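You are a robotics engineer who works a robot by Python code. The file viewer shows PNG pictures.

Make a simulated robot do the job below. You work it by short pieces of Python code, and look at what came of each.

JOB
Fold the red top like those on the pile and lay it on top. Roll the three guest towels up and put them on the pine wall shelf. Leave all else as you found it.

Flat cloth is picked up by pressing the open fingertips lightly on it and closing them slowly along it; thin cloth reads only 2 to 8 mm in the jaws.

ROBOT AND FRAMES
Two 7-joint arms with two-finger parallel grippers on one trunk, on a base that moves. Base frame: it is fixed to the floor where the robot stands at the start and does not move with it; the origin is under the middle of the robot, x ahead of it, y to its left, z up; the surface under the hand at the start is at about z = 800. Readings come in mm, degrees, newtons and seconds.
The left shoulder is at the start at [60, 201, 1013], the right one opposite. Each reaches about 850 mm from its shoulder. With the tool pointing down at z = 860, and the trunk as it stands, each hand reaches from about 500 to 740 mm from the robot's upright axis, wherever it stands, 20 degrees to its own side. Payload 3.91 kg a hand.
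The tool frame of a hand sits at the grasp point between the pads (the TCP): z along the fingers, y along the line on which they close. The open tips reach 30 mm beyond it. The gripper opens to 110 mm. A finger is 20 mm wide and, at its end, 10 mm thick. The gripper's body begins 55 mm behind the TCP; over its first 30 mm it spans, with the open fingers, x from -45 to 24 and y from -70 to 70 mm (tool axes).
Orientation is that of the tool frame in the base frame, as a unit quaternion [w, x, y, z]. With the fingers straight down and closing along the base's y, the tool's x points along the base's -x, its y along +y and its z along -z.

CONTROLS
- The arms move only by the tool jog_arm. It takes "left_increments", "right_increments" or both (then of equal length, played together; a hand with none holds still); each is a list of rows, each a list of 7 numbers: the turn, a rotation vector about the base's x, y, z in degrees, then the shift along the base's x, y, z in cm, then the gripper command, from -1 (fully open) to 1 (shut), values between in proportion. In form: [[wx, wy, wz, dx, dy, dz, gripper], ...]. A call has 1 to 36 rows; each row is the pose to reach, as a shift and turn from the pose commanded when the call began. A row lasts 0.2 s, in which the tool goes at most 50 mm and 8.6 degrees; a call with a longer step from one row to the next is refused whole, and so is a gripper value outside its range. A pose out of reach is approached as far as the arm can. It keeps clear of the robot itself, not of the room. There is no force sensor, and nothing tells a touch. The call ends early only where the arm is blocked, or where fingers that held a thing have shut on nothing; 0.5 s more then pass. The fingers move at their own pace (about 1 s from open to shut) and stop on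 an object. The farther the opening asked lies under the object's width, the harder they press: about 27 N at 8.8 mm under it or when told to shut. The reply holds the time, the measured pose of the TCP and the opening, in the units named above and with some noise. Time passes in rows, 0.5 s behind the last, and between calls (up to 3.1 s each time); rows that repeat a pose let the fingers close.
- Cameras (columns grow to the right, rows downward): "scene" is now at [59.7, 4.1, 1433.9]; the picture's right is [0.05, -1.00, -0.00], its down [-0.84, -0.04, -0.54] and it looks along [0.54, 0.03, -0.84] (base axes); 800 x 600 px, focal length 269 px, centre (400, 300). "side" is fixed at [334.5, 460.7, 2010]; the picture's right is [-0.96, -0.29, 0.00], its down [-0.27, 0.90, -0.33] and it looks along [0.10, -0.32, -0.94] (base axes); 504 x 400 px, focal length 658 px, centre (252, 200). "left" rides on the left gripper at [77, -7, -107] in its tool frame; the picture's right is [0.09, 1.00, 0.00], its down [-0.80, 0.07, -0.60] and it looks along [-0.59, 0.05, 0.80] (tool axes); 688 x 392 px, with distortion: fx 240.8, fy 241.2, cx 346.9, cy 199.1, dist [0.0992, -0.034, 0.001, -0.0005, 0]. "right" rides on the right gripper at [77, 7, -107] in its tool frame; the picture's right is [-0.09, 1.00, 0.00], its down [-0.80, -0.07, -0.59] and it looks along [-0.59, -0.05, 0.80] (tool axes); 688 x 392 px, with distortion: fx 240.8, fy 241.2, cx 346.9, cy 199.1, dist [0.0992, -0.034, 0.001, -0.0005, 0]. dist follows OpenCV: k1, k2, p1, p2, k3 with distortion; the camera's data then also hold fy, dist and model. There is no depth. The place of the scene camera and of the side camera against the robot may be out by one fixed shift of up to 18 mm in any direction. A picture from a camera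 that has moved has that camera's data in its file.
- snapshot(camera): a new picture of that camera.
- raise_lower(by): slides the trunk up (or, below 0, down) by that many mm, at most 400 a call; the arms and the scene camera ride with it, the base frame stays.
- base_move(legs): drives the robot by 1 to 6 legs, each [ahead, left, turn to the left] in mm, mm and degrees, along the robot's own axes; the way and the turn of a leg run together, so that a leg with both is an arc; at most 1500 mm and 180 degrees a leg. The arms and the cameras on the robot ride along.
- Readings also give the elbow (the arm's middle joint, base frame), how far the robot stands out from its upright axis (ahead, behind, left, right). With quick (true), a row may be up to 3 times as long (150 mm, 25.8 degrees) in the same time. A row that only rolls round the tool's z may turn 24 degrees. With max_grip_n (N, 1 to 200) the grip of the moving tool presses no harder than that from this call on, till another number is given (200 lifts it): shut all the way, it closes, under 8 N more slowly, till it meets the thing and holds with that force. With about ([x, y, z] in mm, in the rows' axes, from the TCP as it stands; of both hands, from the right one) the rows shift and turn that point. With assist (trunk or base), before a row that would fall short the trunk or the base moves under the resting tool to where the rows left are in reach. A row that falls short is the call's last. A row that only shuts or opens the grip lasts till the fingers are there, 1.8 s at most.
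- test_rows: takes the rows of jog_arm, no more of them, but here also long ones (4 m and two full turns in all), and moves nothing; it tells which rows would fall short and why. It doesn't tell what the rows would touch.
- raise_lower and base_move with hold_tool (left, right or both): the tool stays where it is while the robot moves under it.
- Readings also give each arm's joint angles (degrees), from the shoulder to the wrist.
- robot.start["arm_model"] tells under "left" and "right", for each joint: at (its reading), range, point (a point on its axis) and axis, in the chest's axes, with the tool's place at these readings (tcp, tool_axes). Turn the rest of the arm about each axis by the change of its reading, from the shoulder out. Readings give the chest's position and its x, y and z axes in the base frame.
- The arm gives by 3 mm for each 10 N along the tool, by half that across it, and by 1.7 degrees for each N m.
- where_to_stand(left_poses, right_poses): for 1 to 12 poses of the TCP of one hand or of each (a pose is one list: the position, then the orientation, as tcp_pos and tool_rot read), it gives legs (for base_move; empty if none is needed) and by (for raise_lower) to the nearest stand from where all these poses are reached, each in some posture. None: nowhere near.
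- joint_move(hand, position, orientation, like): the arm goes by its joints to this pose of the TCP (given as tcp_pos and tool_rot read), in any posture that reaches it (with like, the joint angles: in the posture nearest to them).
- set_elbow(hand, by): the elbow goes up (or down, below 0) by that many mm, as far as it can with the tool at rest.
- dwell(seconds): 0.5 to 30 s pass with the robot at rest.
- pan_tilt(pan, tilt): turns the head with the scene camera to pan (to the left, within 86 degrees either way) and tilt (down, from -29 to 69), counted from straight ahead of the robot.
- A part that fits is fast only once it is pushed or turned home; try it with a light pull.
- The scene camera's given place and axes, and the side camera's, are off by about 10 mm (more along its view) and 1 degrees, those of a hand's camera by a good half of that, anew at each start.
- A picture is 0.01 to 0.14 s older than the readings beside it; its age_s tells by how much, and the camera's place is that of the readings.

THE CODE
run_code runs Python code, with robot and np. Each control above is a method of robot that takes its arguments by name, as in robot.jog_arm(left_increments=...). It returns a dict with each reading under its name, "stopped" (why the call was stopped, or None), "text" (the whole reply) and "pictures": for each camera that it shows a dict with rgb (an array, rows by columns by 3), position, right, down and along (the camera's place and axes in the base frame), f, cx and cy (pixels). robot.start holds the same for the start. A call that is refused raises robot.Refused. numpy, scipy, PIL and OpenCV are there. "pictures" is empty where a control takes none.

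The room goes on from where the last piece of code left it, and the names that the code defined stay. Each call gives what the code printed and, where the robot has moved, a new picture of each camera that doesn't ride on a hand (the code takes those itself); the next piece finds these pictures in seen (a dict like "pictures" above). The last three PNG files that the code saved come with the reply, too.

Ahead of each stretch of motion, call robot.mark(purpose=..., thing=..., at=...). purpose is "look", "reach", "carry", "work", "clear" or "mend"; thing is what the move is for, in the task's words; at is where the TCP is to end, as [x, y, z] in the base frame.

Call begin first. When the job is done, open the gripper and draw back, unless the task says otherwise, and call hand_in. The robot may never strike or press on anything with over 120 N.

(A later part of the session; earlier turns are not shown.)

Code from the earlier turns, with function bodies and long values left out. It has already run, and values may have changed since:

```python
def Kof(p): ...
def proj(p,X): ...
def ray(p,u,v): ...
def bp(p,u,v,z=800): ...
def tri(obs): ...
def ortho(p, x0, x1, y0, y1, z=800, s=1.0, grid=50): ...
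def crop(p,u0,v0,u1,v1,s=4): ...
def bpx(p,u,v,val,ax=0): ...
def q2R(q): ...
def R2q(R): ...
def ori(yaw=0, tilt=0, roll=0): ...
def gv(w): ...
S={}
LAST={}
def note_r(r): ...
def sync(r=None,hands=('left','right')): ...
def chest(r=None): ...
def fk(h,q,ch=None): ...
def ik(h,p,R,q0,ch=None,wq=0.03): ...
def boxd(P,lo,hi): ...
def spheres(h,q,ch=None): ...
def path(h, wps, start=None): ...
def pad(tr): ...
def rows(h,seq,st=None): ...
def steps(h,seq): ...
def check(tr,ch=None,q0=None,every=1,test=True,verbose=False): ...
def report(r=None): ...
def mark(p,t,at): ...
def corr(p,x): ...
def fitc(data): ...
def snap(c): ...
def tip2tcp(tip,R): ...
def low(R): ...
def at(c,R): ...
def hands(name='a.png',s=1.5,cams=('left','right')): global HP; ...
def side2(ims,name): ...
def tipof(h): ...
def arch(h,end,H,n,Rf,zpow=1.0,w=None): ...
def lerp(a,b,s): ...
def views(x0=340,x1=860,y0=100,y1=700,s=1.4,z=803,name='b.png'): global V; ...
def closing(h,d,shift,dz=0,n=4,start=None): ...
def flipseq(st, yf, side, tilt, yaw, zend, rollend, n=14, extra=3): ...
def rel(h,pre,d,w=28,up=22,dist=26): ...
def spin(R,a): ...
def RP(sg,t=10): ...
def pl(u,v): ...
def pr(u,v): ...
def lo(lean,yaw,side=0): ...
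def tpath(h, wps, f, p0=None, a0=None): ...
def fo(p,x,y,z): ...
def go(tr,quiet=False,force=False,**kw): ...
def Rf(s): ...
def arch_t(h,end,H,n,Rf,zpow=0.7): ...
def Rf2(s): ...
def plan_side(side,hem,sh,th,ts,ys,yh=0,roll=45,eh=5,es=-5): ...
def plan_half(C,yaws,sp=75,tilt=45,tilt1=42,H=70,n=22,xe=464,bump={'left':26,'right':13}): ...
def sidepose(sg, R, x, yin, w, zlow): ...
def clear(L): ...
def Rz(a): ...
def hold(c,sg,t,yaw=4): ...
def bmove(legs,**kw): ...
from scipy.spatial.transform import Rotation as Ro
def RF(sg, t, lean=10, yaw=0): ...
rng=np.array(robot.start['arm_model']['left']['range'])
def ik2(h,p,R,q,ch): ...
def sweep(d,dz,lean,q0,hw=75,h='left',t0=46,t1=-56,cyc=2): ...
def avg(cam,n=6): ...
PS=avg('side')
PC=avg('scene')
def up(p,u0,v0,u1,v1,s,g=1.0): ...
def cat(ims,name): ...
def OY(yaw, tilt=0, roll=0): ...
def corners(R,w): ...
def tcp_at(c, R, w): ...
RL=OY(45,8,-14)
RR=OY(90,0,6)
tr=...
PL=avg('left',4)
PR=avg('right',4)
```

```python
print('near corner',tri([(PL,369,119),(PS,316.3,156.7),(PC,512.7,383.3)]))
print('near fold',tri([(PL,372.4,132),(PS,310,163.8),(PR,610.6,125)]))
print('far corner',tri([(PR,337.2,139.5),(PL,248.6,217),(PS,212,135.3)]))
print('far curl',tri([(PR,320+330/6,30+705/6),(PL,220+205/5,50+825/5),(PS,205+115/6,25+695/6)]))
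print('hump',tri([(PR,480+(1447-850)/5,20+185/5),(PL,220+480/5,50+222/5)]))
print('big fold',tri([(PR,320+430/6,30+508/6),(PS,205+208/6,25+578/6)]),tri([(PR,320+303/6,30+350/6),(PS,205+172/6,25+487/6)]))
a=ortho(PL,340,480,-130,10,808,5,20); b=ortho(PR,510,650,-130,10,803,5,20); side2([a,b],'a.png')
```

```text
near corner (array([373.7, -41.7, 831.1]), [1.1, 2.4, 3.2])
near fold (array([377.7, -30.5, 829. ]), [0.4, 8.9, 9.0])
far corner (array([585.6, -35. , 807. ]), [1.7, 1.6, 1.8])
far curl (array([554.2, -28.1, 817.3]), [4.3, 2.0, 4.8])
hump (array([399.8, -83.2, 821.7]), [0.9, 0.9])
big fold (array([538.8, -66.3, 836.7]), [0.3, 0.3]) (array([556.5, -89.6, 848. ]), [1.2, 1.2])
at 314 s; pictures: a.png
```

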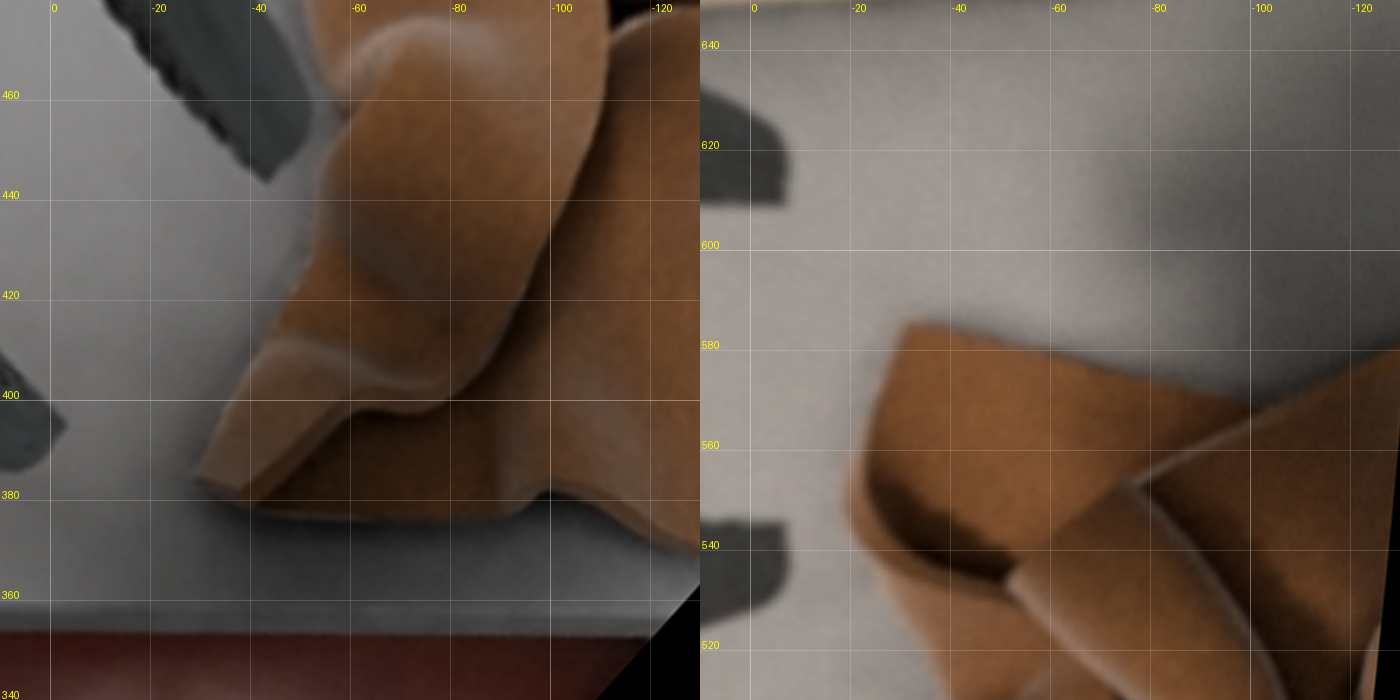

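```python
ex=closing('left',np.array([1.,0,0]),10,start=(np.array([0.,0,0]),ori(),36.))
print([(np.round(p,1).tolist(),round(w,1)) for p,R,w in ex])
RL=OY(0,8,-12); RR=OY(80,0,6)
pL=tcp_at([387,-41,803],RL,34); pR=tcp_at([572,-48,799.5],RR,28)
print(pL,pR)
tl=path('left',[(6,tcp_at([387,-39,850],RL,34),RL,34),(4,pL,RL,34)])
trr=path('right',[(6,tcp_at([572,-47,850],RR,28),RR,28),(4,pR,RR,28)])
tr={'left':tl,'right':trr}
q=check(tr)
```

```text
[([2.6, 0.0, 0.0], 30.2), ([4.4, 0.0, 0.0], 24.5), ([6.2, 0.0, 0.0], 18.8), ([8.0, 0.0, 0.0], 13.0), ([10.0, 0.0, 0.0], 0.0), ([10.0, 0.0, 0.0], 0.0), ([10.0, 0.0, 0.0], 0.0)]
[382.91604496 -34.76264928 838.8703923 ] [572.         -51.1358539  830.69774908]
left 10 rows; step [14.2  7.5] {'shelf': (160, 0), 'wall': (369, 9), 'sidewall': (278, 9), 'table': (78, 9), '-err': (0, 9), 'lim': (32, 0)} q end [-23.  80.  56.  90. -84.  67. 107.]
right 10 rows; step [15.1  1.7] {'shelf': (517, 4), 'wall': (209, 9), 'sidewall': (41, 9), 'table': (82, 9), '-err': (0, 9), 'lim': (23, 0)} q end [ 49.  68.  74.  91. -79.  84. -42.]
mutual (34, 1)
every row is in reach
at 314 s; pictures: scene, side
```

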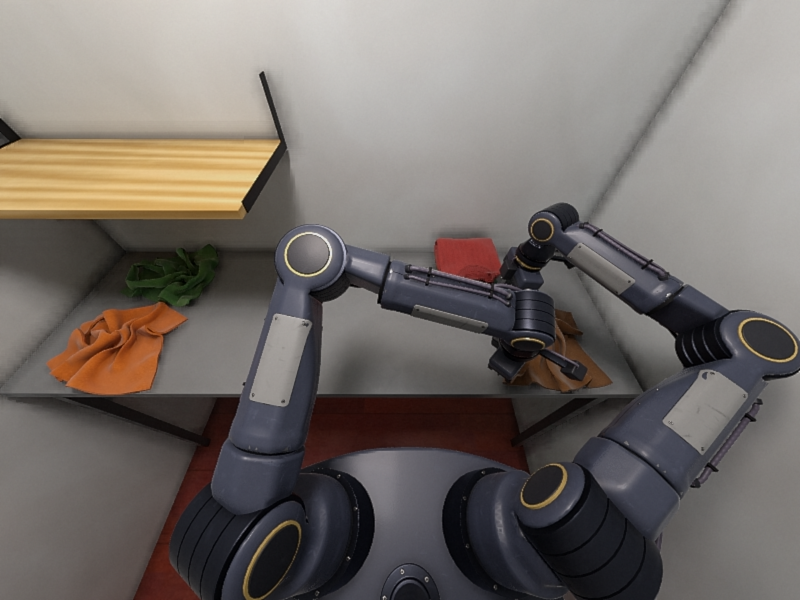

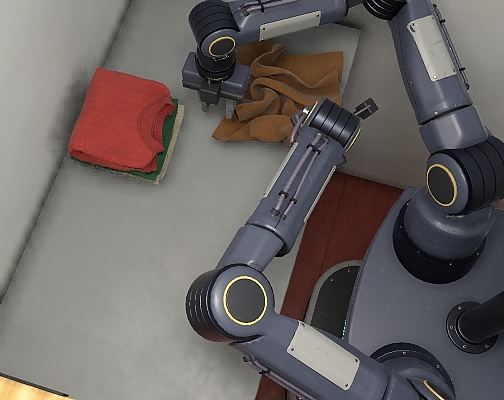

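```python
pL=tcp_at([385,-41,801],RL,34)
tl=path('left',[(6,tcp_at([385,-39,850],RL,34),RL,34),(4,pL,RL,34)])
tl+=closing('left',np.array([0,1.,0]),2,start=tl[-1])
dR=np.array([-np.cos(np.radians(10)),np.sin(np.radians(10)),0])
trr=path('right',[(6,tcp_at([572,-47,850],RR,28),RR,28),(4,pR,RR,28)])
trr+=closing('right',dR,6,start=trr[-1])
tr={'left':tl,'right':trr}
mark('reach','brown towel: two corners of a short edge',[478,-43,835]); go(tr)
hands('h.png',1.6)
```

```text
left [379.7, -32.1, 837.6] off [-1.2  0.7  0.7] rot 0.4 w 5.3 q [-23.  80.  56.  92. -84.  67. 107.] elb [426.0, 304.0, 1114.0]
right [566.2, -49.7, 833.6] off [0.1 0.4 2.9] rot 0.1 w 2.7 q [ 50.  67.  74.  93. -78.  83. -41.] elb [324.0, -268.0, 1055.0]
t 318.5 stopped None chest [61.8, 198.4, 1012.3]
at 318 s; pictures: scene, side, h.png
```

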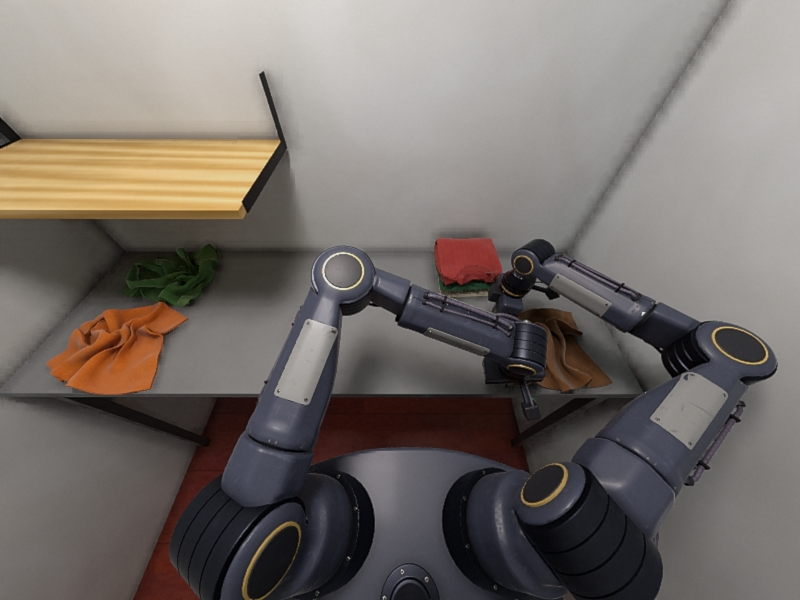

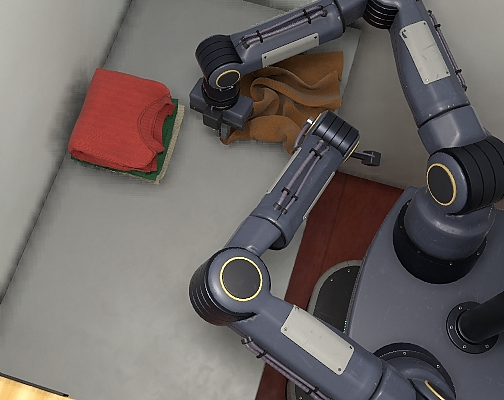

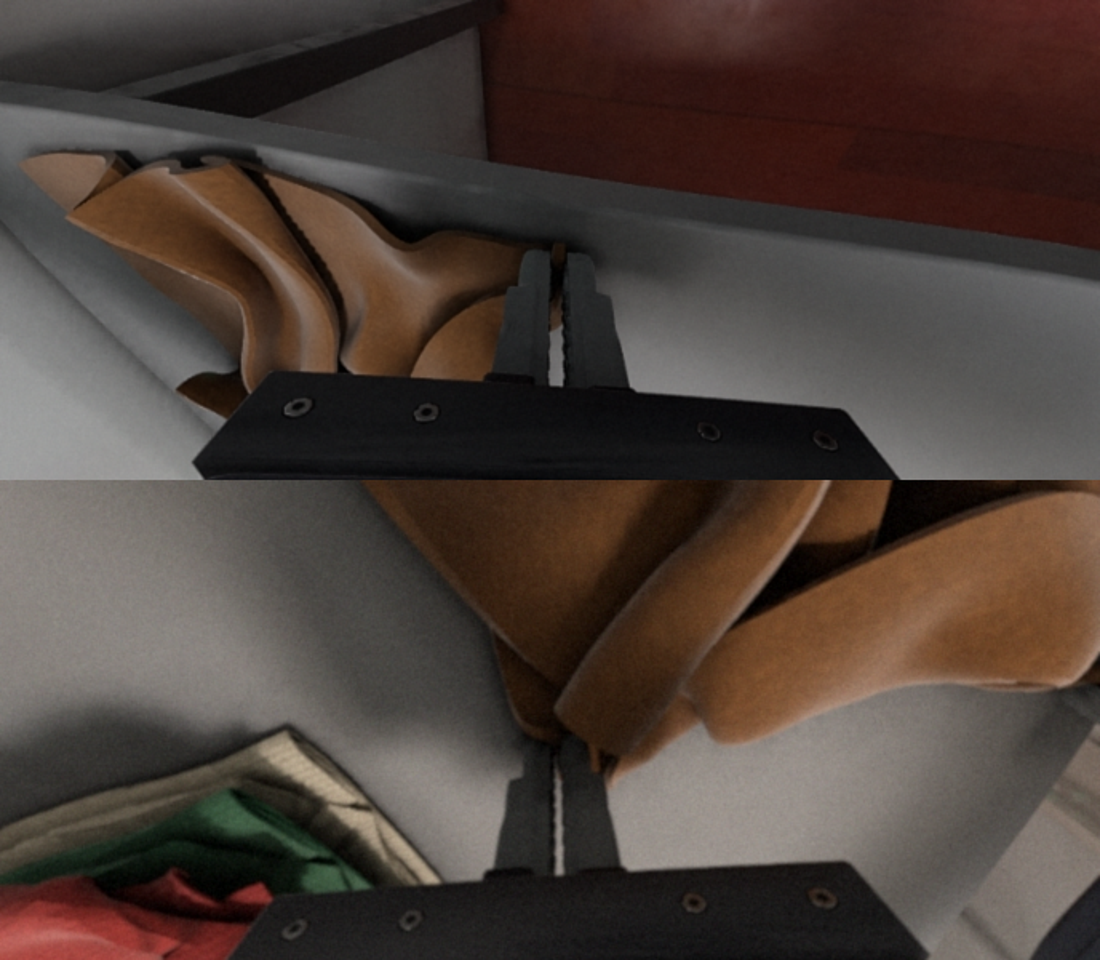

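```python
fO=lambda a: OY(*a)
tr={'left':tpath('left',[(5,np.array([400,30,950.]),[-5,15,-12]),(6,np.array([440,200,1100.]),[-20,40,-12]),(5,np.array([470,317,1220.]),[-30,58,-10])],fO,a0=[0,8,-12]),
    'right':tpath('right',[(5,np.array([560,-50,950.]),[60,15,8]),(6,np.array([525,10,1100.]),[35,40,10]),(5,np.array([470,81,1220.]),[15,58,10])],fO,a0=[80,0,6])}
print(tr['left'][0],tr['left'][-1][0])
q=check(tr)
```

```text
Traceback (most recent call last):
  File "code96", line 2, in <module>
    tr={'left':tpath('left',[(5,np.array([400,30,950.]),[-5,15,-12]),(6,np.array([440,200,1100.]),[-20,40,-12]),(5,np.array([470,317,1220.]),[-30,58,-10])],fO,a0=[0,8,-12]),
               ~~~~~^^^^^^^^^^^^^^^^^^^^^^^^^^^^^^^^^^^^^^^^^^^^^^^^^^^^^^^^^^^^^^^^^^^^^^^^^^^^^^^^^^^^^^^^^^^^^^^^^^^^^^^^^^^^^^^^^^^^^^^^^^^^^^^^^^^^^^^^^^^^^^^^^^^^^^^^
  File "code35", line 7, in tpath
    return [(tip2tcp(p,f(*a)),f(*a),S[h][2]) for p,a in zip(Pp,Aa)]
                       ~^^^^
TypeError: <lambda>() takes 1 positional argument but 3 were given
at 318 s; pictures: none, as the robot has not moved
```

```python
tr={'left':tpath('left',[(5,np.array([400,30,950.]),[-5,15,-12]),(6,np.array([440,200,1100.]),[-20,40,-12]),(5,np.array([470,317,1220.]),[-30,58,-10])],OY,a0=[0,8,-12]),
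    'right':tpath('right',[(5,np.array([560,-50,950.]),[60,15,8]),(6,np.array([525,10,1100.]),[35,40,10]),(5,np.array([470,81,1220.]),[15,58,10])],OY,a0=[80,0,6])}
print(tr['left'][0][0],tr['left'][0][2],tr['left'][-1][0])
q=check(tr)
```

```text
[382.42707972 -23.92142908 866.55663359] 0.0 [ 444.9450698   322.20944533 1235.656058  ]
left 16 rows; step [39.8  6.1] {'shelf': (137, 4), 'wall': (371, 0), 'sidewall': (289, 0), 'table': (105, 0), '-err': (0, 15), 'lim': (16, 15)} q end [ 46.  40. 131. 111. -86.  94.  37.]
right 16 rows; step [31.7  5.6] {'shelf': (415, 15), 'wall': (219, 0), 'sidewall': (23, 6), 'table': (113, 0), '-err': (0, 15), 'lim': (9, 15)} q end [ 70.  27. 138. 112. -73.  75.  49.]
mutual (65, 0)
every row is in reach
at 318 s; pictures: scene, side
```

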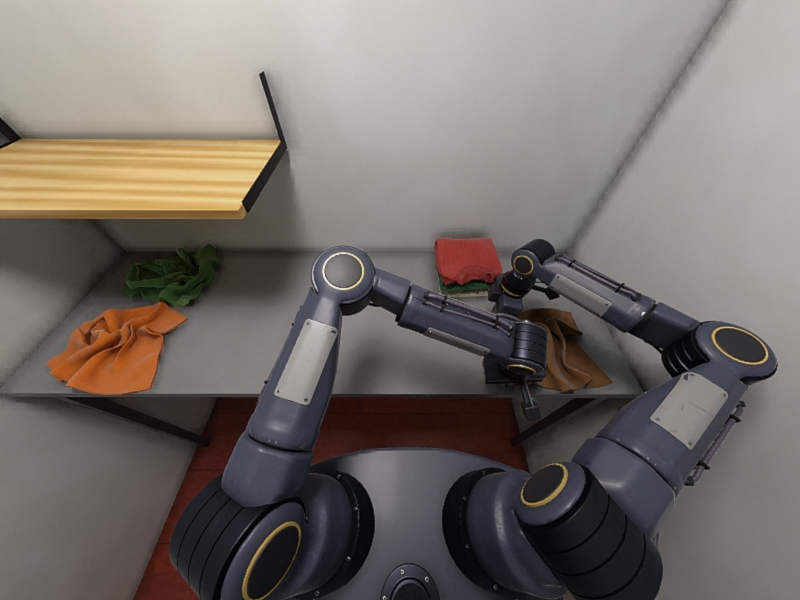

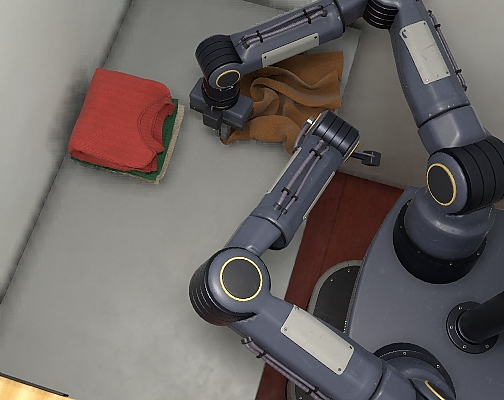

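```python
tr={'left':tpath('left',[(6,np.array([410,135,950.]),[-5,12,-12]),(5,np.array([445,255,1100.]),[-20,36,-12]),(5,np.array([480,317,1220.]),[-30,58,-10])],OY,a0=[0,8,-12]),
    'right':tpath('right',[(6,np.array([550,20,950.]),[60,12,4]),(5,np.array([525,65,1100.]),[35,36,6]),(5,np.array([480,81,1220.]),[15,58,8])],OY,a0=[80,0,6])}
q=check(tr)
mark('carry','brown towel: lift to hang it smooth',[455,199,1235]); go(tr)
hands('h.png',1.3)
```

```text
left 16 rows; step [40.5  7.5] {'shelf': (100, 3), 'wall': (366, 0), 'sidewall': (312, 0), 'table': (97, 0), '-err': (0, 15), 'lim': (17, 15)} q end [ 48.  39. 130. 110. -85.  91.  36.]
right 16 rows; step [32.7  7.2] {'shelf': (376, 10), 'wall': (217, 0), 'sidewall': (44, 0), 'table': (105, 0), '-err': (0, 15), 'lim': (16, 15)} q end [ 59.  30. 131. 110. -79.  81.  51.]
mutual (60, 5)
every row is in reach
left [454.7, 323.4, 1236.4] off [-0.2  1.2  0.7] rot 0.2 w 4.9 q [ 50.  37. 130. 110. -84.  89.  36.] elb [249.0, 640.0, 1213.0]
right [454.9, 78.1, 1236.1] off [0.1 1.3 0.4] rot 0.3 w 2.7 q [ 60.  29. 132. 110. -78.  80.  51.] elb [204.0, -235.0, 1242.0]
t 322.1 stopped None chest [61.2, 199.8, 1011.8]
at 322 s; pictures: scene, side, h.png
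```

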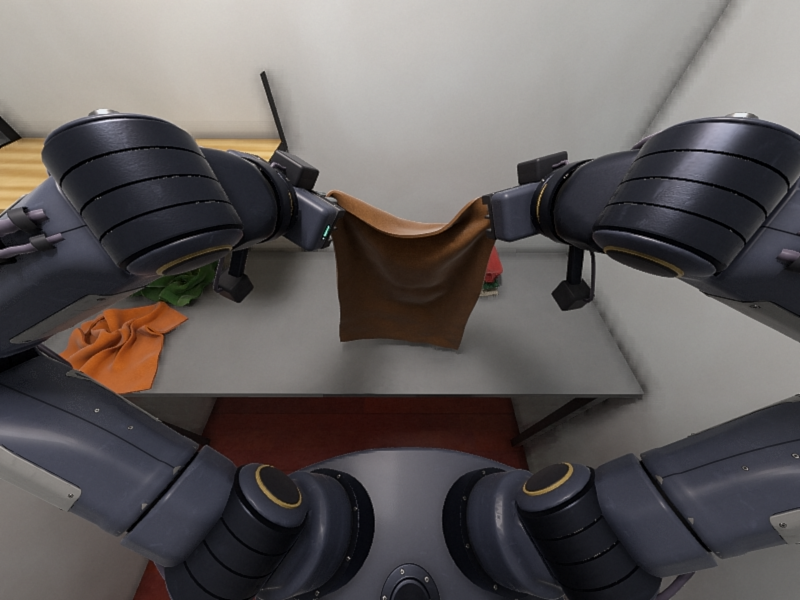

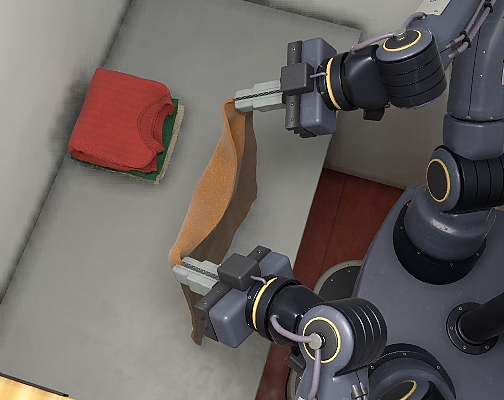

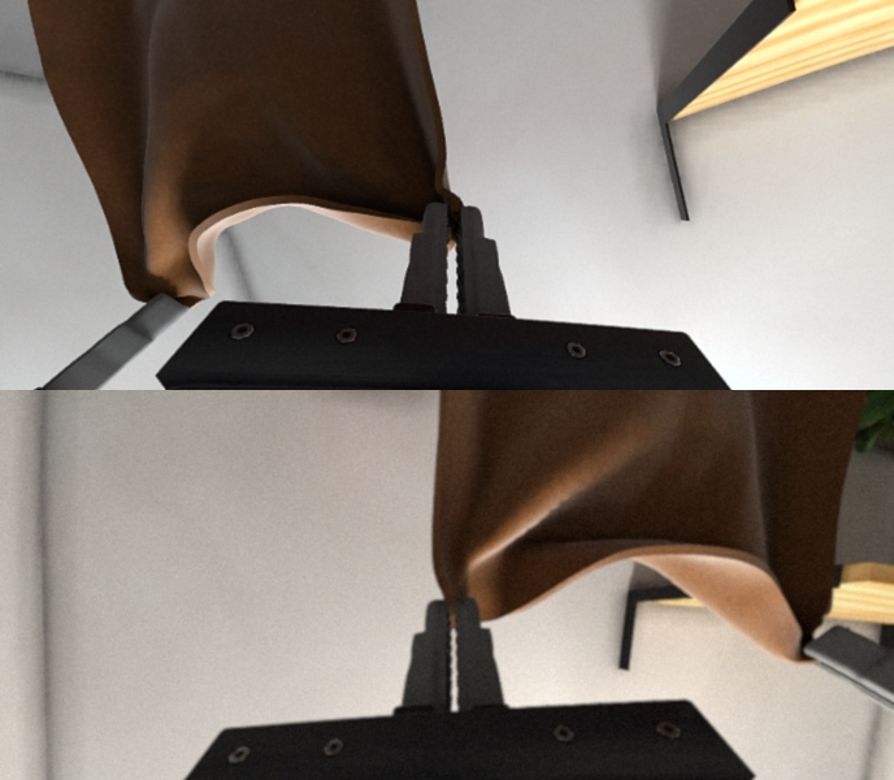

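```python
PS=avg('side',3); PC=avg('scene',3)
cat([up(PS,160,85,275,355,4,.7),up(PC,320,180,505,360,6,.7)],'a.png')
print(tri([(PC,341,341),(PS,199,345)]),tri([(PC,459,349),(PS,257,192)]))
print(tri([(PC,415,236),(PS,237,180)]))
```

```text
(array([478.6, 364.7, 832.7]), [1.1, 1.1]) (array([464. ,  62.6, 823. ]), [2.7, 2.7])
(array([ 453.3,  185.4, 1188.6]), [8.9, 8.9])
at 325 s; pictures: a.png
```

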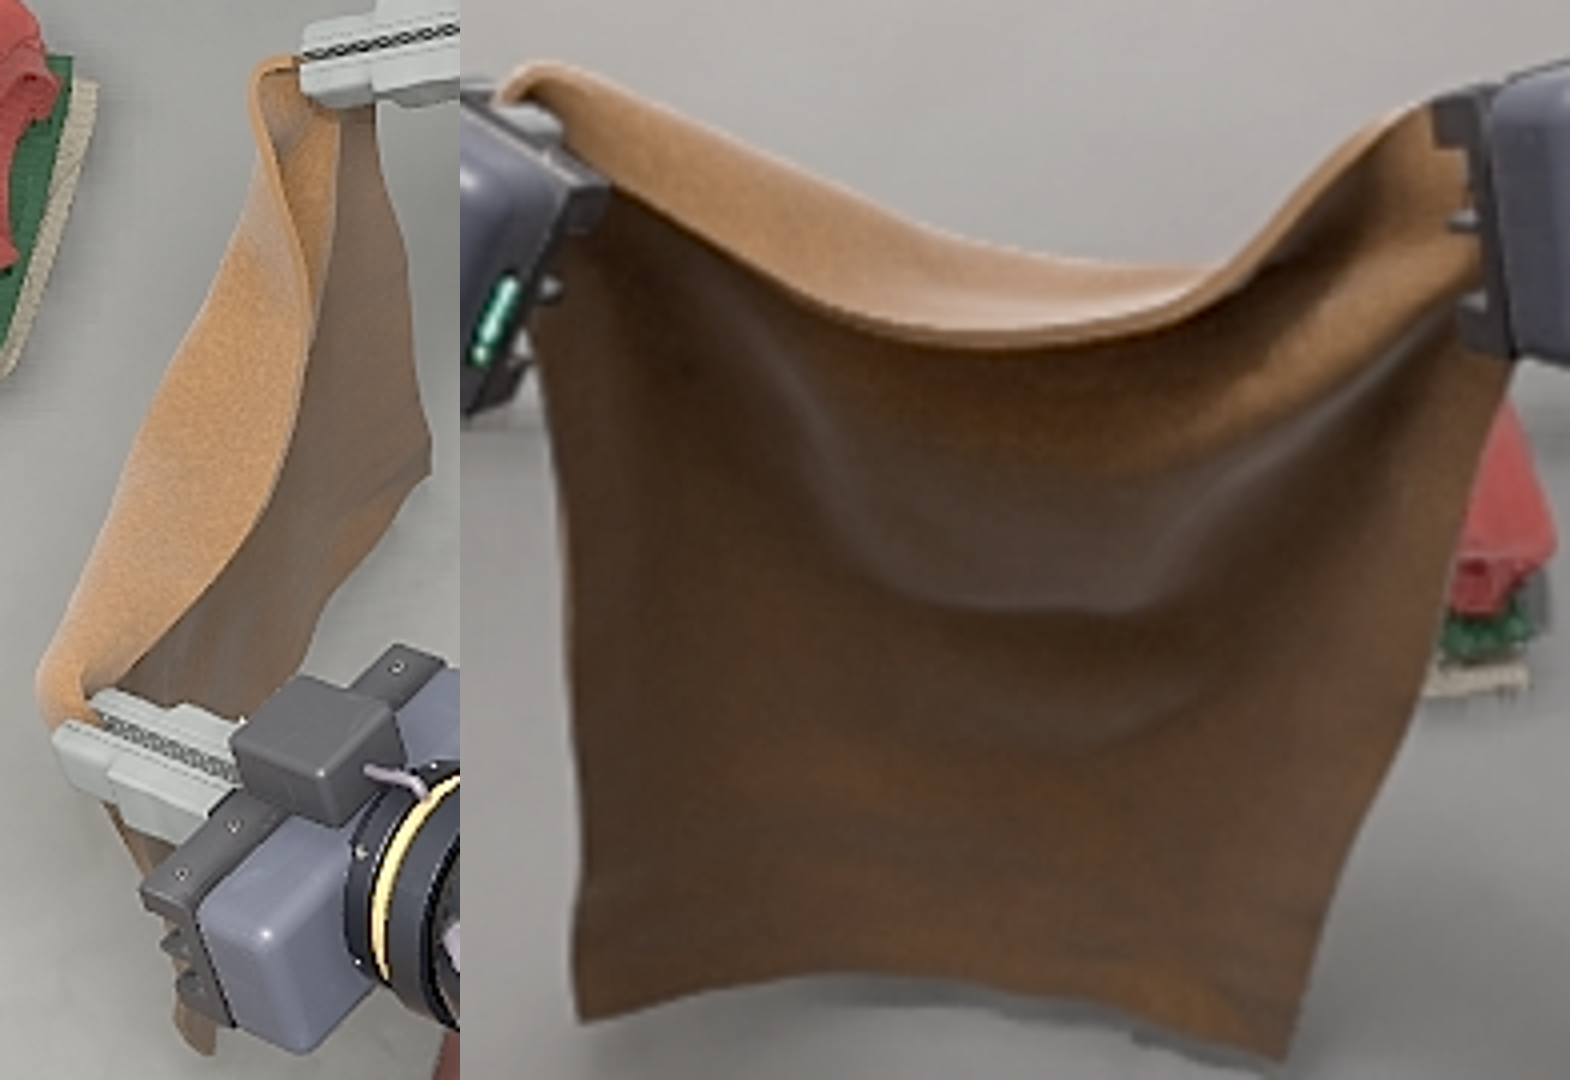

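```python
def shifted(dx,dy):
    c=chest(); return (c[0]+np.array([dx,dy,0]),c[1])
def laydown(yc,hw,aL,aR,x0=392,x1=795,p0=None,z0=1205):
    out={}
    for h,sg,a in (('left',1,aL),('right',-1,aR)):
        out[h]=tpath(h,[(3,np.array([x0,yc+sg*hw,z0]),[a[0],52,-8*sg]),(2,np.array([x0+45,yc+sg*hw,z0-45]),[a[0],52,-8*sg]),(8,np.array([x1-60,yc+sg*hw,875]),[a[0],48,-6*sg]),(3,np.array([x1,yc+sg*hw,816]),[a[0],47,-4*sg])],OY,a0=a,p0=None if p0 is None else p0[h])
    return out
d=np.array([-40,96,0.])
tr=laydown(295,135,[-30,58,-10],[15,58,8],p0={h:tipof(h)+d for h in S})
q=check(tr,ch=shifted(-40,96),test=False)
```

```text
left 16 rows; step [124.8   3.1] {'shelf': (9, 8), 'wall': (81, 15), 'sidewall': (347, 6), 'table': (36, 15), '-err': (0, 15), 'lim': (9, 2)} q end [  25.   86.   72.   65. -125.   51.   20.]
right 16 rows; step [111.5   3. ] {'shelf': (275, 8), 'wall': (87, 15), 'sidewall': (148, 5), 'table': (31, 15), '-err': (0, 15), 'lim': (6, 2)} q end [  25.   81.   65.   66. -121.   47.   38.]
mutual (131, 15)
at 325 s; pictures: none, as the robot has not moved
```

```python
def boxpts(x0,x1,y0,y1,z0,z1,n=(3,7,3)):
    return np.array([[x,y,z] for x in np.linspace(x0,x1,n[0]) for y in np.linspace(y0,y1,n[1]) for z in np.linspace(z0,z1,n[2])])
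def handpts(h,w):
    cy=-7 if h=='left' else 7
    P={'body':boxpts(-45,24,-70,70,-95,-55),'cam':boxpts(58,100,cy-24,cy+24,-130,-92,(3,3,3)),'plug':boxpts(-72,-40,-25,25,-140,-90,(2,3,3)),
       'neck':np.array([[48*np.cos(a),48*np.sin(a),z] for a in np.linspace(0,2*np.pi,12,endpoint=False) for z in(-100,-130,-160)]),
       'fing':np.vstack([boxpts(-11,11,s*w/2,s*(w/2+18),-55,0,(2,2,3)) for s in(-1,1)])}
    return P
def bd(P,b):
    lo_,hi_=np.array(b[0]),np.array(b[1]); d=np.maximum(np.maximum(lo_-P,P-hi_),0); o=np.linalg.norm(d,axis=-1)
    ins=np.minimum(P-lo_,hi_-P).min(-1); return np.where(o>0,o,-ins)
OBS={'shelf':([565,492,1126],[860,1142,1157]),'brk1':([700,490,1150],[860,503,1230]),'brk1b':([800,490,1150],[860,503,1295]),'brk1a':([600,490,1150],[860,503,1185]),
     'brk2':([600,1130,1150],[860,1145,1295]),'pile':([645,-97,800],[845,108,880]),'table':([358,-400,760],[860,1200,800]),'wall':([857,-500,0],[1000,1300,2500]),'rwall':([-500,-500,0],[900,-365,2500]),'lwall':([-500,1155,0],[900,1300,2500])}
def clr(tr,ch=None,q0=None,thr=45,show=True):
    ch=ch or chest(); qe={}
    allp={}
    for h,seq in tr.items():
        q=np.array(q0[h] if q0 else LAST[h+'_joint angles'],float); best={}; emax=0; lim=(99,0,0); allp[h]=[]; q6=99
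        for i,(p,R,w) in enumerate(seq):
            q,e,f=ik2(h,p,R,q,ch); emax=max(emax,e); m=np.minimum(q-rng[:,0],rng[:,1]-q)
            if m.min()<lim[0]: lim=(round(m.min()),i,int(m.argmin())+1)
            q6=min(q6,abs(q[5]))
            parts={k:(p+R.apply(v),0) for k,v in handpts(h,max(w,4)).items()}
            J=f[2]; sh,el,wr=J[1],J[3],J[5]
            parts['wrist']=(wr[None],62); parts['fore']=(np.linspace(el,wr,7),52); parts['elbow']=(el[None],72); parts['upper']=(np.linspace(sh,el,7),65)
            allp[h].append(parts)
            for on,b in OBS.items():
                for k,(P,r) in parts.items():
                    if on=='table' and k=='fing': continue
                    d=bd(P,b).min()-r
                    if on not in best or d<best[on][0]: best[on]=(round(d),k,i)
        qe[h]=q
        if show: print(h,len(seq),'rows',{k:v for k,v in best.items() if v[0]<thr},'err',round(emax,1),'lim',lim,'min|q6|',round(q6),'q',q.round())
    if len(tr)==2 and show:
        b=(1e9,)
        for i in range(max(map(len,allp.values()))):
            A=allp['left'][min(i,len(allp['left'])-1)]; B=allp['right'][min(i,len(allp['right'])-1)]
            for ka,(Pa,ra) in A.items():
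                for kb,(Pb,rb) in B.items():
                    d=np.linalg.norm(Pa[:,None]-Pb[None],axis=-1).min()-ra-rb
                    if d<b[0]: b=(round(d),ka,kb,i)
        print('mutual',b)
    return qe
def laydown(yc,hw,a0,a1,x0=392,x1=795,p0=None,z0=1205):
    out={}
    for h,sg in (('left',1),('right',-1)):
        A=np.array(a0[h],float); B=np.array(a1[h],float); mix=lambda u:A+(B-A)*u
        out[h]=tpath(h,[(3,np.array([x0,yc+sg*hw,z0]),mix(.3)),(2,np.array([x0+45,yc+sg*hw,z0-50]),mix(.5)),(8,np.array([x1-62,yc+sg*hw,872]),mix(.95)),(3,np.array([x1,yc+sg*hw,816]),B)],OY,a0=A,p0=None if p0 is None else p0[h])
    return out
a0={'left':[-30,58,-10],'right':[15,58,8]}; a1={'left':[-25,46,6],'right':[20,46,-10]}
tr=laydown(295,135,a0,a1,p0={h:tipof(h)+d for h in S})
q=clr(tr,ch=shifted(-40,96))
```

```text
left 16 rows {'shelf': (24, 'body', 8), 'table': (27, 'cam', 15)} err 0.0 lim (9, 1, 3) min|q6| 57 q [  18.   83.   62.   62. -127.   57.   35.]
right 16 rows {'pile': (4, 'body', 15), 'table': (25, 'cam', 15)} err 0.0 lim (6, 1, 3) min|q6| 57 q [  14.   79.   53.   61. -122.   57.   46.]
mutual (74, 'body', 'body', 15)
at 325 s; pictures: none, as the robot has not moved
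```

```python
mark('carry','brown towel: to the free part of the table',[415,302,1235]); bmove([[-40,102,0]])
a1={'left':[-25,46,14],'right':[20,46,-14]}
tr=laydown(302,135,a0,a1)
q=clr(tr)
print(LAST['robot x, y, heading'])
```

```text
left [413.4, 425.2, 1236.3] off [0. 0. 0.] rot 0.0 w 4.9 q [ 50.  37. 130. 110. -84.  89.  36.] elb [207.0, 741.0, 1213.0]
right [415.1, 179.2, 1235.8] off [0. 0. 0.] rot 0.0 w 2.7 q [ 60.  29. 132. 110. -78.  80.  51.] elb [165.0, -135.0, 1242.0]
t 327.1 stopped None chest [21.1, 299.4, 1011.9]
[24.3, 299.3, 0.5] [430.0, 290.0, 510.0, 500.0]
left 16 rows {'shelf': (26, 'body', 8), 'table': (26, 'cam', 15)} err 0.0 lim (10, 1, 3) min|q6| 62 q [  12.   82.   57.   58. -127.   62.   40.]
right 16 rows {'pile': (10, 'body', 15), 'table': (24, 'cam', 15)} err 0.0 lim (7, 1, 3) min|q6| 60 q [  11.   79.   49.   59. -122.   60.   48.]
mutual (32, 'wrist', 'wrist', 15)
[24.3, 299.3, 0.5]
at 327 s; pictures: scene, side
```

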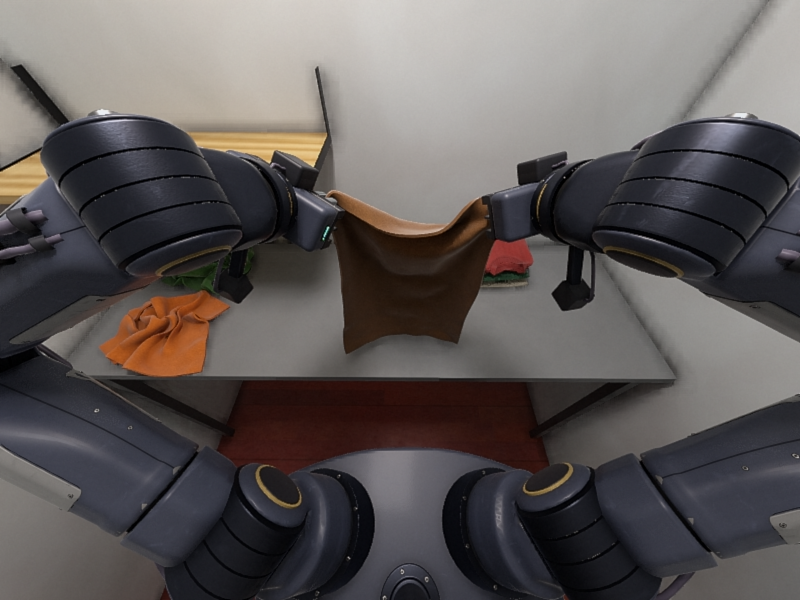

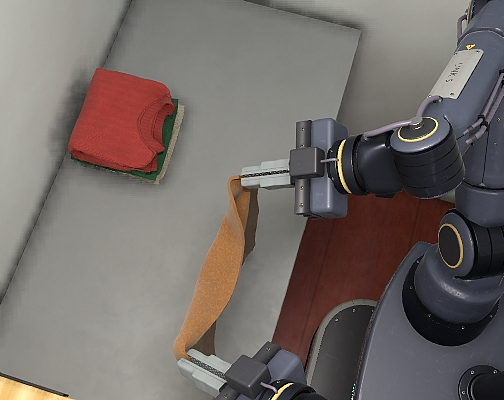

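```python
a1={'left':[-25,46,8],'right':[20,46,-14]}
tr=laydown(302,135,a0,a1,x0=395,x1=797)
q=clr(tr)
mark('work','brown towel: lay it out flat',[775,302,837]); go(tr)
hands('h.png',1.3)
views(340,860,110,500,1.8,803,'v.png')
```

```text
left 16 rows {'shelf': (19, 'body', 8), 'table': (27, 'cam', 15)} err 0.0 lim (10, 1, 3) min|q6| 58 q [  17.   83.   61.   61. -127.   58.   35.]
right 16 rows {'pile': (10, 'body', 15), 'table': (24, 'cam', 15)} err 0.0 lim (7, 1, 3) min|q6| 59 q [  11.   79.   49.   59. -122.   59.   48.]
mutual (56, 'wrist', 'wrist', 15)
Traceback (most recent call last):
  File "code103", line 4, in <module>
    mark('work','brown towel: lay it out flat',[775,302,837]); go(tr)
                                                               ~~^^^^
  File "code48", line 6, in go
    if not kw.get('quick') and (a>50 or b>8.6): raise RuntimeError(f'step {h} {a} {b}')
                                                ^^^^^^^^^^^^^^^^^^^^^^^^^^^^^^^^^^^^^^^
RuntimeError: step left 58.156969233518815 2.370174805422457
at 327 s; pictures: none, as the robot has not moved
```

```python
def laydown(yc,hw,a0,a1,x0=392,x1=795,p0=None,z0=1205):
    out={}
    for h,sg in (('left',1),('right',-1)):
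        A=np.array(a0[h],float); B=np.array(a1[h],float); mix=lambda u:A+(B-A)*u
        out[h]=tpath(h,[(3,np.array([x0,yc+sg*hw,z0]),mix(.3)),(2,np.array([x0+38,yc+sg*hw,z0-44]),mix(.5)),(11,np.array([x1-62,yc+sg*hw,872]),mix(.95)),(3,np.array([x1,yc+sg*hw,816]),B)],OY,a0=A,p0=None if p0 is None else p0[h])
    return out
tr=laydown(302,135,a0,a1,x0=395,x1=797)
q=clr(tr); print([steps(h,tr[h]) for h in tr])
mark('work','brown towel: lay it out flat',[775,302,837]); go(tr)
hands('h.png',1.3)
views(340,860,110,500,1.8,803,'v.png')
```

```text
left 19 rows {'shelf': (20, 'body', 10), 'table': (27, 'cam', 18)} err 0.0 lim (10, 1, 3) min|q6| 58 q [  16.   82.   61.   61. -126.   58.   36.]
right 19 rows {'pile': (10, 'body', 18), 'table': (24, 'cam', 18)} err 0.0 lim (8, 1, 3) min|q6| 59 q [  11.   79.   48.   59. -121.   59.   48.]
mutual (56, 'wrist', 'wrist', 18)
[(np.float64(41.24416069748077), np.float64(2.4370774012692036)), (np.float64(41.291730294761535), np.float64(2.8122670924601563))]
left [774.7, 431.9, 836.9] off [-0.9 -0.9  0.3] rot 0.3 w 4.9 q [  16.   80.   57.   62. -124.   56.   38.] elb [398.0, 609.0, 1035.0]
right [775.0, 174.8, 836.2] off [-1.1  0.5 -0. ] rot 0.1 w 2.7 q [   9.   76.   44.   60. -118.   57.   51.] elb [407.0, 25.0, 1069.0]
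t 331.4 stopped None chest [23.1, 299.2, 1011.8]
at 332 s; pictures: scene, side, h.png, v.png
```

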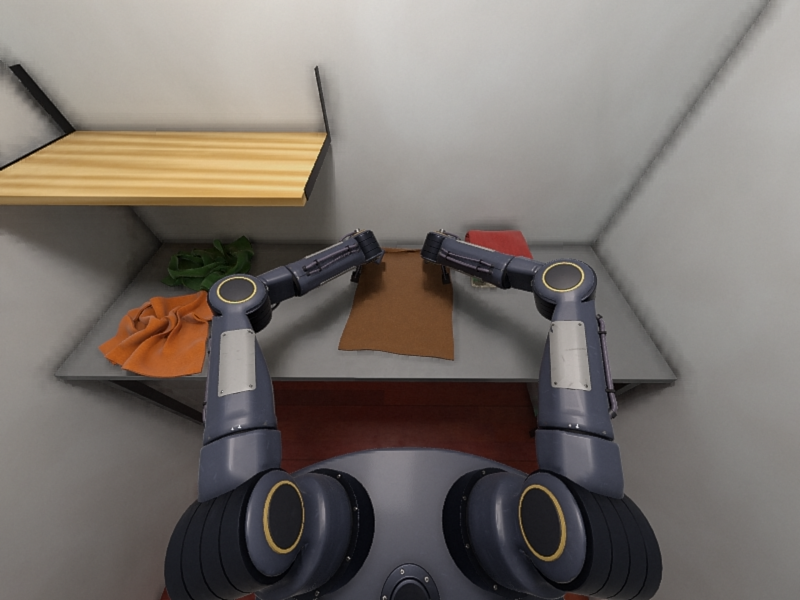

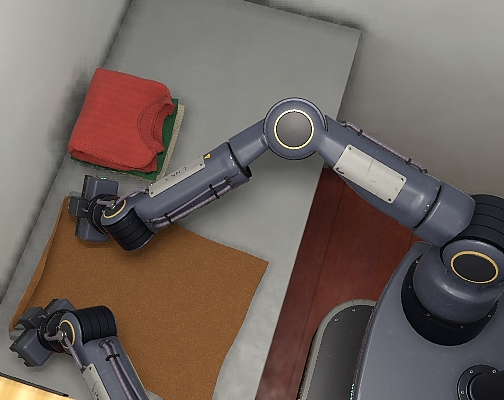

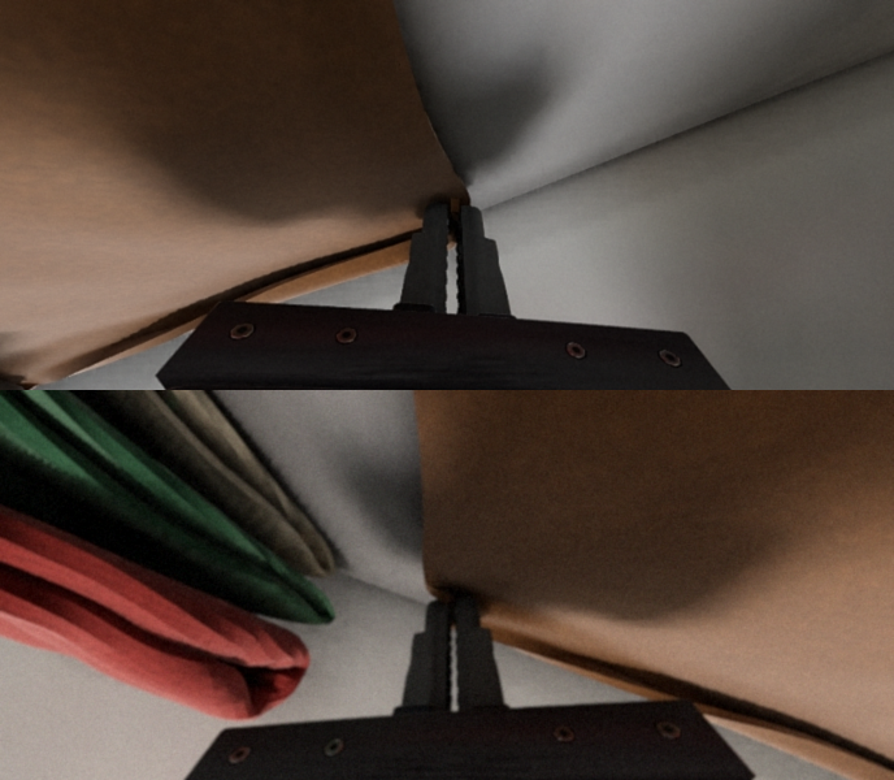

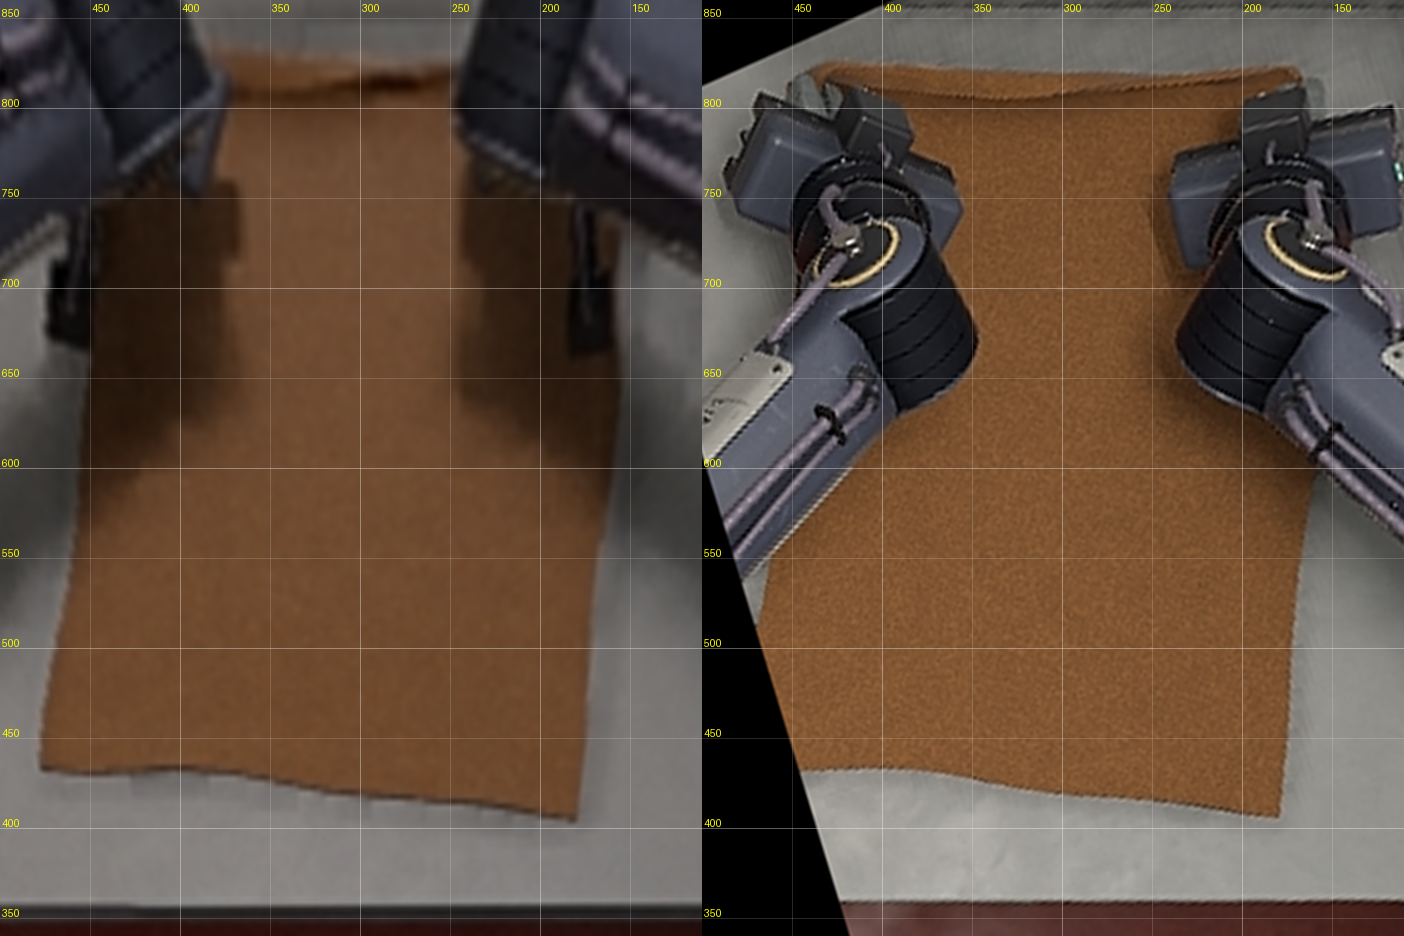

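```python
YAW=-5.4
def gpos(xc,yc,sg,hw,yaw): 
    return np.array([xc-np.sin(np.radians(yaw))*hw*sg, yc+np.cos(np.radians(yaw))*hw*sg])
tr={}
for h,sg in (('left',1),('right',-1)):
    p,R,w=S[h]; g=gpos(428,329,sg,78,YAW); Rg=RF(sg,12,10,YAW)
    Rm=OY(-45*sg,30,-2*sg)
    tr[h]=path(h,[(2,p+[9,2*sg,6],R,0),(3,p+[14,8*sg,10],R,32),(2,p+[8,8*sg if sg>0 else 0,45],R,32),(5,np.array([620,302+sg*115,925.]),Rm,32),(6,tcp_at([g[0],g[1],835],Rg,32),Rg,32)])
q=clr(tr); print([steps(h,tr[h]) for h in tr])
```

```text
left 18 rows {'shelf': (7, 'fore', 9), 'brk1a': (39, 'wrist', 9), 'table': (30, 'cam', 0)} err 0.0 lim (31, 17, 4) min|q6| 55 q [ 42.  61.  77. 121. -83.  70. -23.]
right 18 rows {'pile': (12, 'body', 0), 'table': (27, 'cam', 0)} err 0.0 lim (30, 17, 4) min|q6| 56 q [ 26.  53.  65. 122. -82.  63.   1.]
mutual (56, 'plug', 'plug', 17)
[(np.float64(42.57486052608164), np.float64(8.714337481094168)), (np.float64(42.43948421003532), np.float64(7.012396791876126))]
at 332 s; pictures: none, as the robot has not moved
```

```python
tr={}
for h,sg in (('left',1),('right',-1)):
    p,R,w=S[h]; g=gpos(428,329,sg,78,YAW); Rg=RF(sg,12,10,YAW)
    Rm=OY(-48*sg,38,0)
    tr[h]=path(h,[(2,p+[9,2*sg,6],R,0),(3,p+[14,7*sg,10],R,32),(2,p+[6,7*sg if sg>0 else 0,42],R,32),(5,np.array([610,302+sg*112,888.]),Rm,32),(7,tcp_at([g[0],g[1],835],Rg,32),Rg,32)])
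q=clr(tr); print([steps(h,tr[h]) for h in tr])
mark('reach','brown towel: near edge',[422,329,868]); go(tr)
hands('h.png',1.3)
views(340,860,110,500,1.8,803,'v.png')
```

```text
left 19 rows {'shelf': (38, 'fore', 7), 'table': (30, 'cam', 0)} err 0.0 lim (31, 18, 4) min|q6| 55 q [ 41.  57.  74. 121. -81.  66. -24.]
right 19 rows {'pile': (12, 'body', 0), 'table': (27, 'cam', 0)} err 0.0 lim (30, 18, 4) min|q6| 54 q [ 24.  50.  62. 122. -80.  59.   1.]
mutual (56, 'plug', 'plug', 18)
[(np.float64(43.37272799826822), np.float64(7.556452120941482)), (np.float64(43.228348981235904), np.float64(6.6128214620829215))]
left [430.1, 411.4, 870.4] off [ 0.4 -1.  -0.4] rot 0.2 w 32.3 q [ 41.  56.  74. 121. -81.  66. -24.] elb [288.0, 740.0, 1125.0]
right [414.0, 246.3, 870.9] off [-0.1 -0.4  0.1] rot 0.4 w 31.5 q [ 23.  48.  60. 123. -80.  57.   1.] elb [316.0, -70.0, 1188.0]
t 336.5 stopped None chest [22.0, 299.4, 1011.9]
at 336 s; pictures: scene, side, h.png, v.png
```

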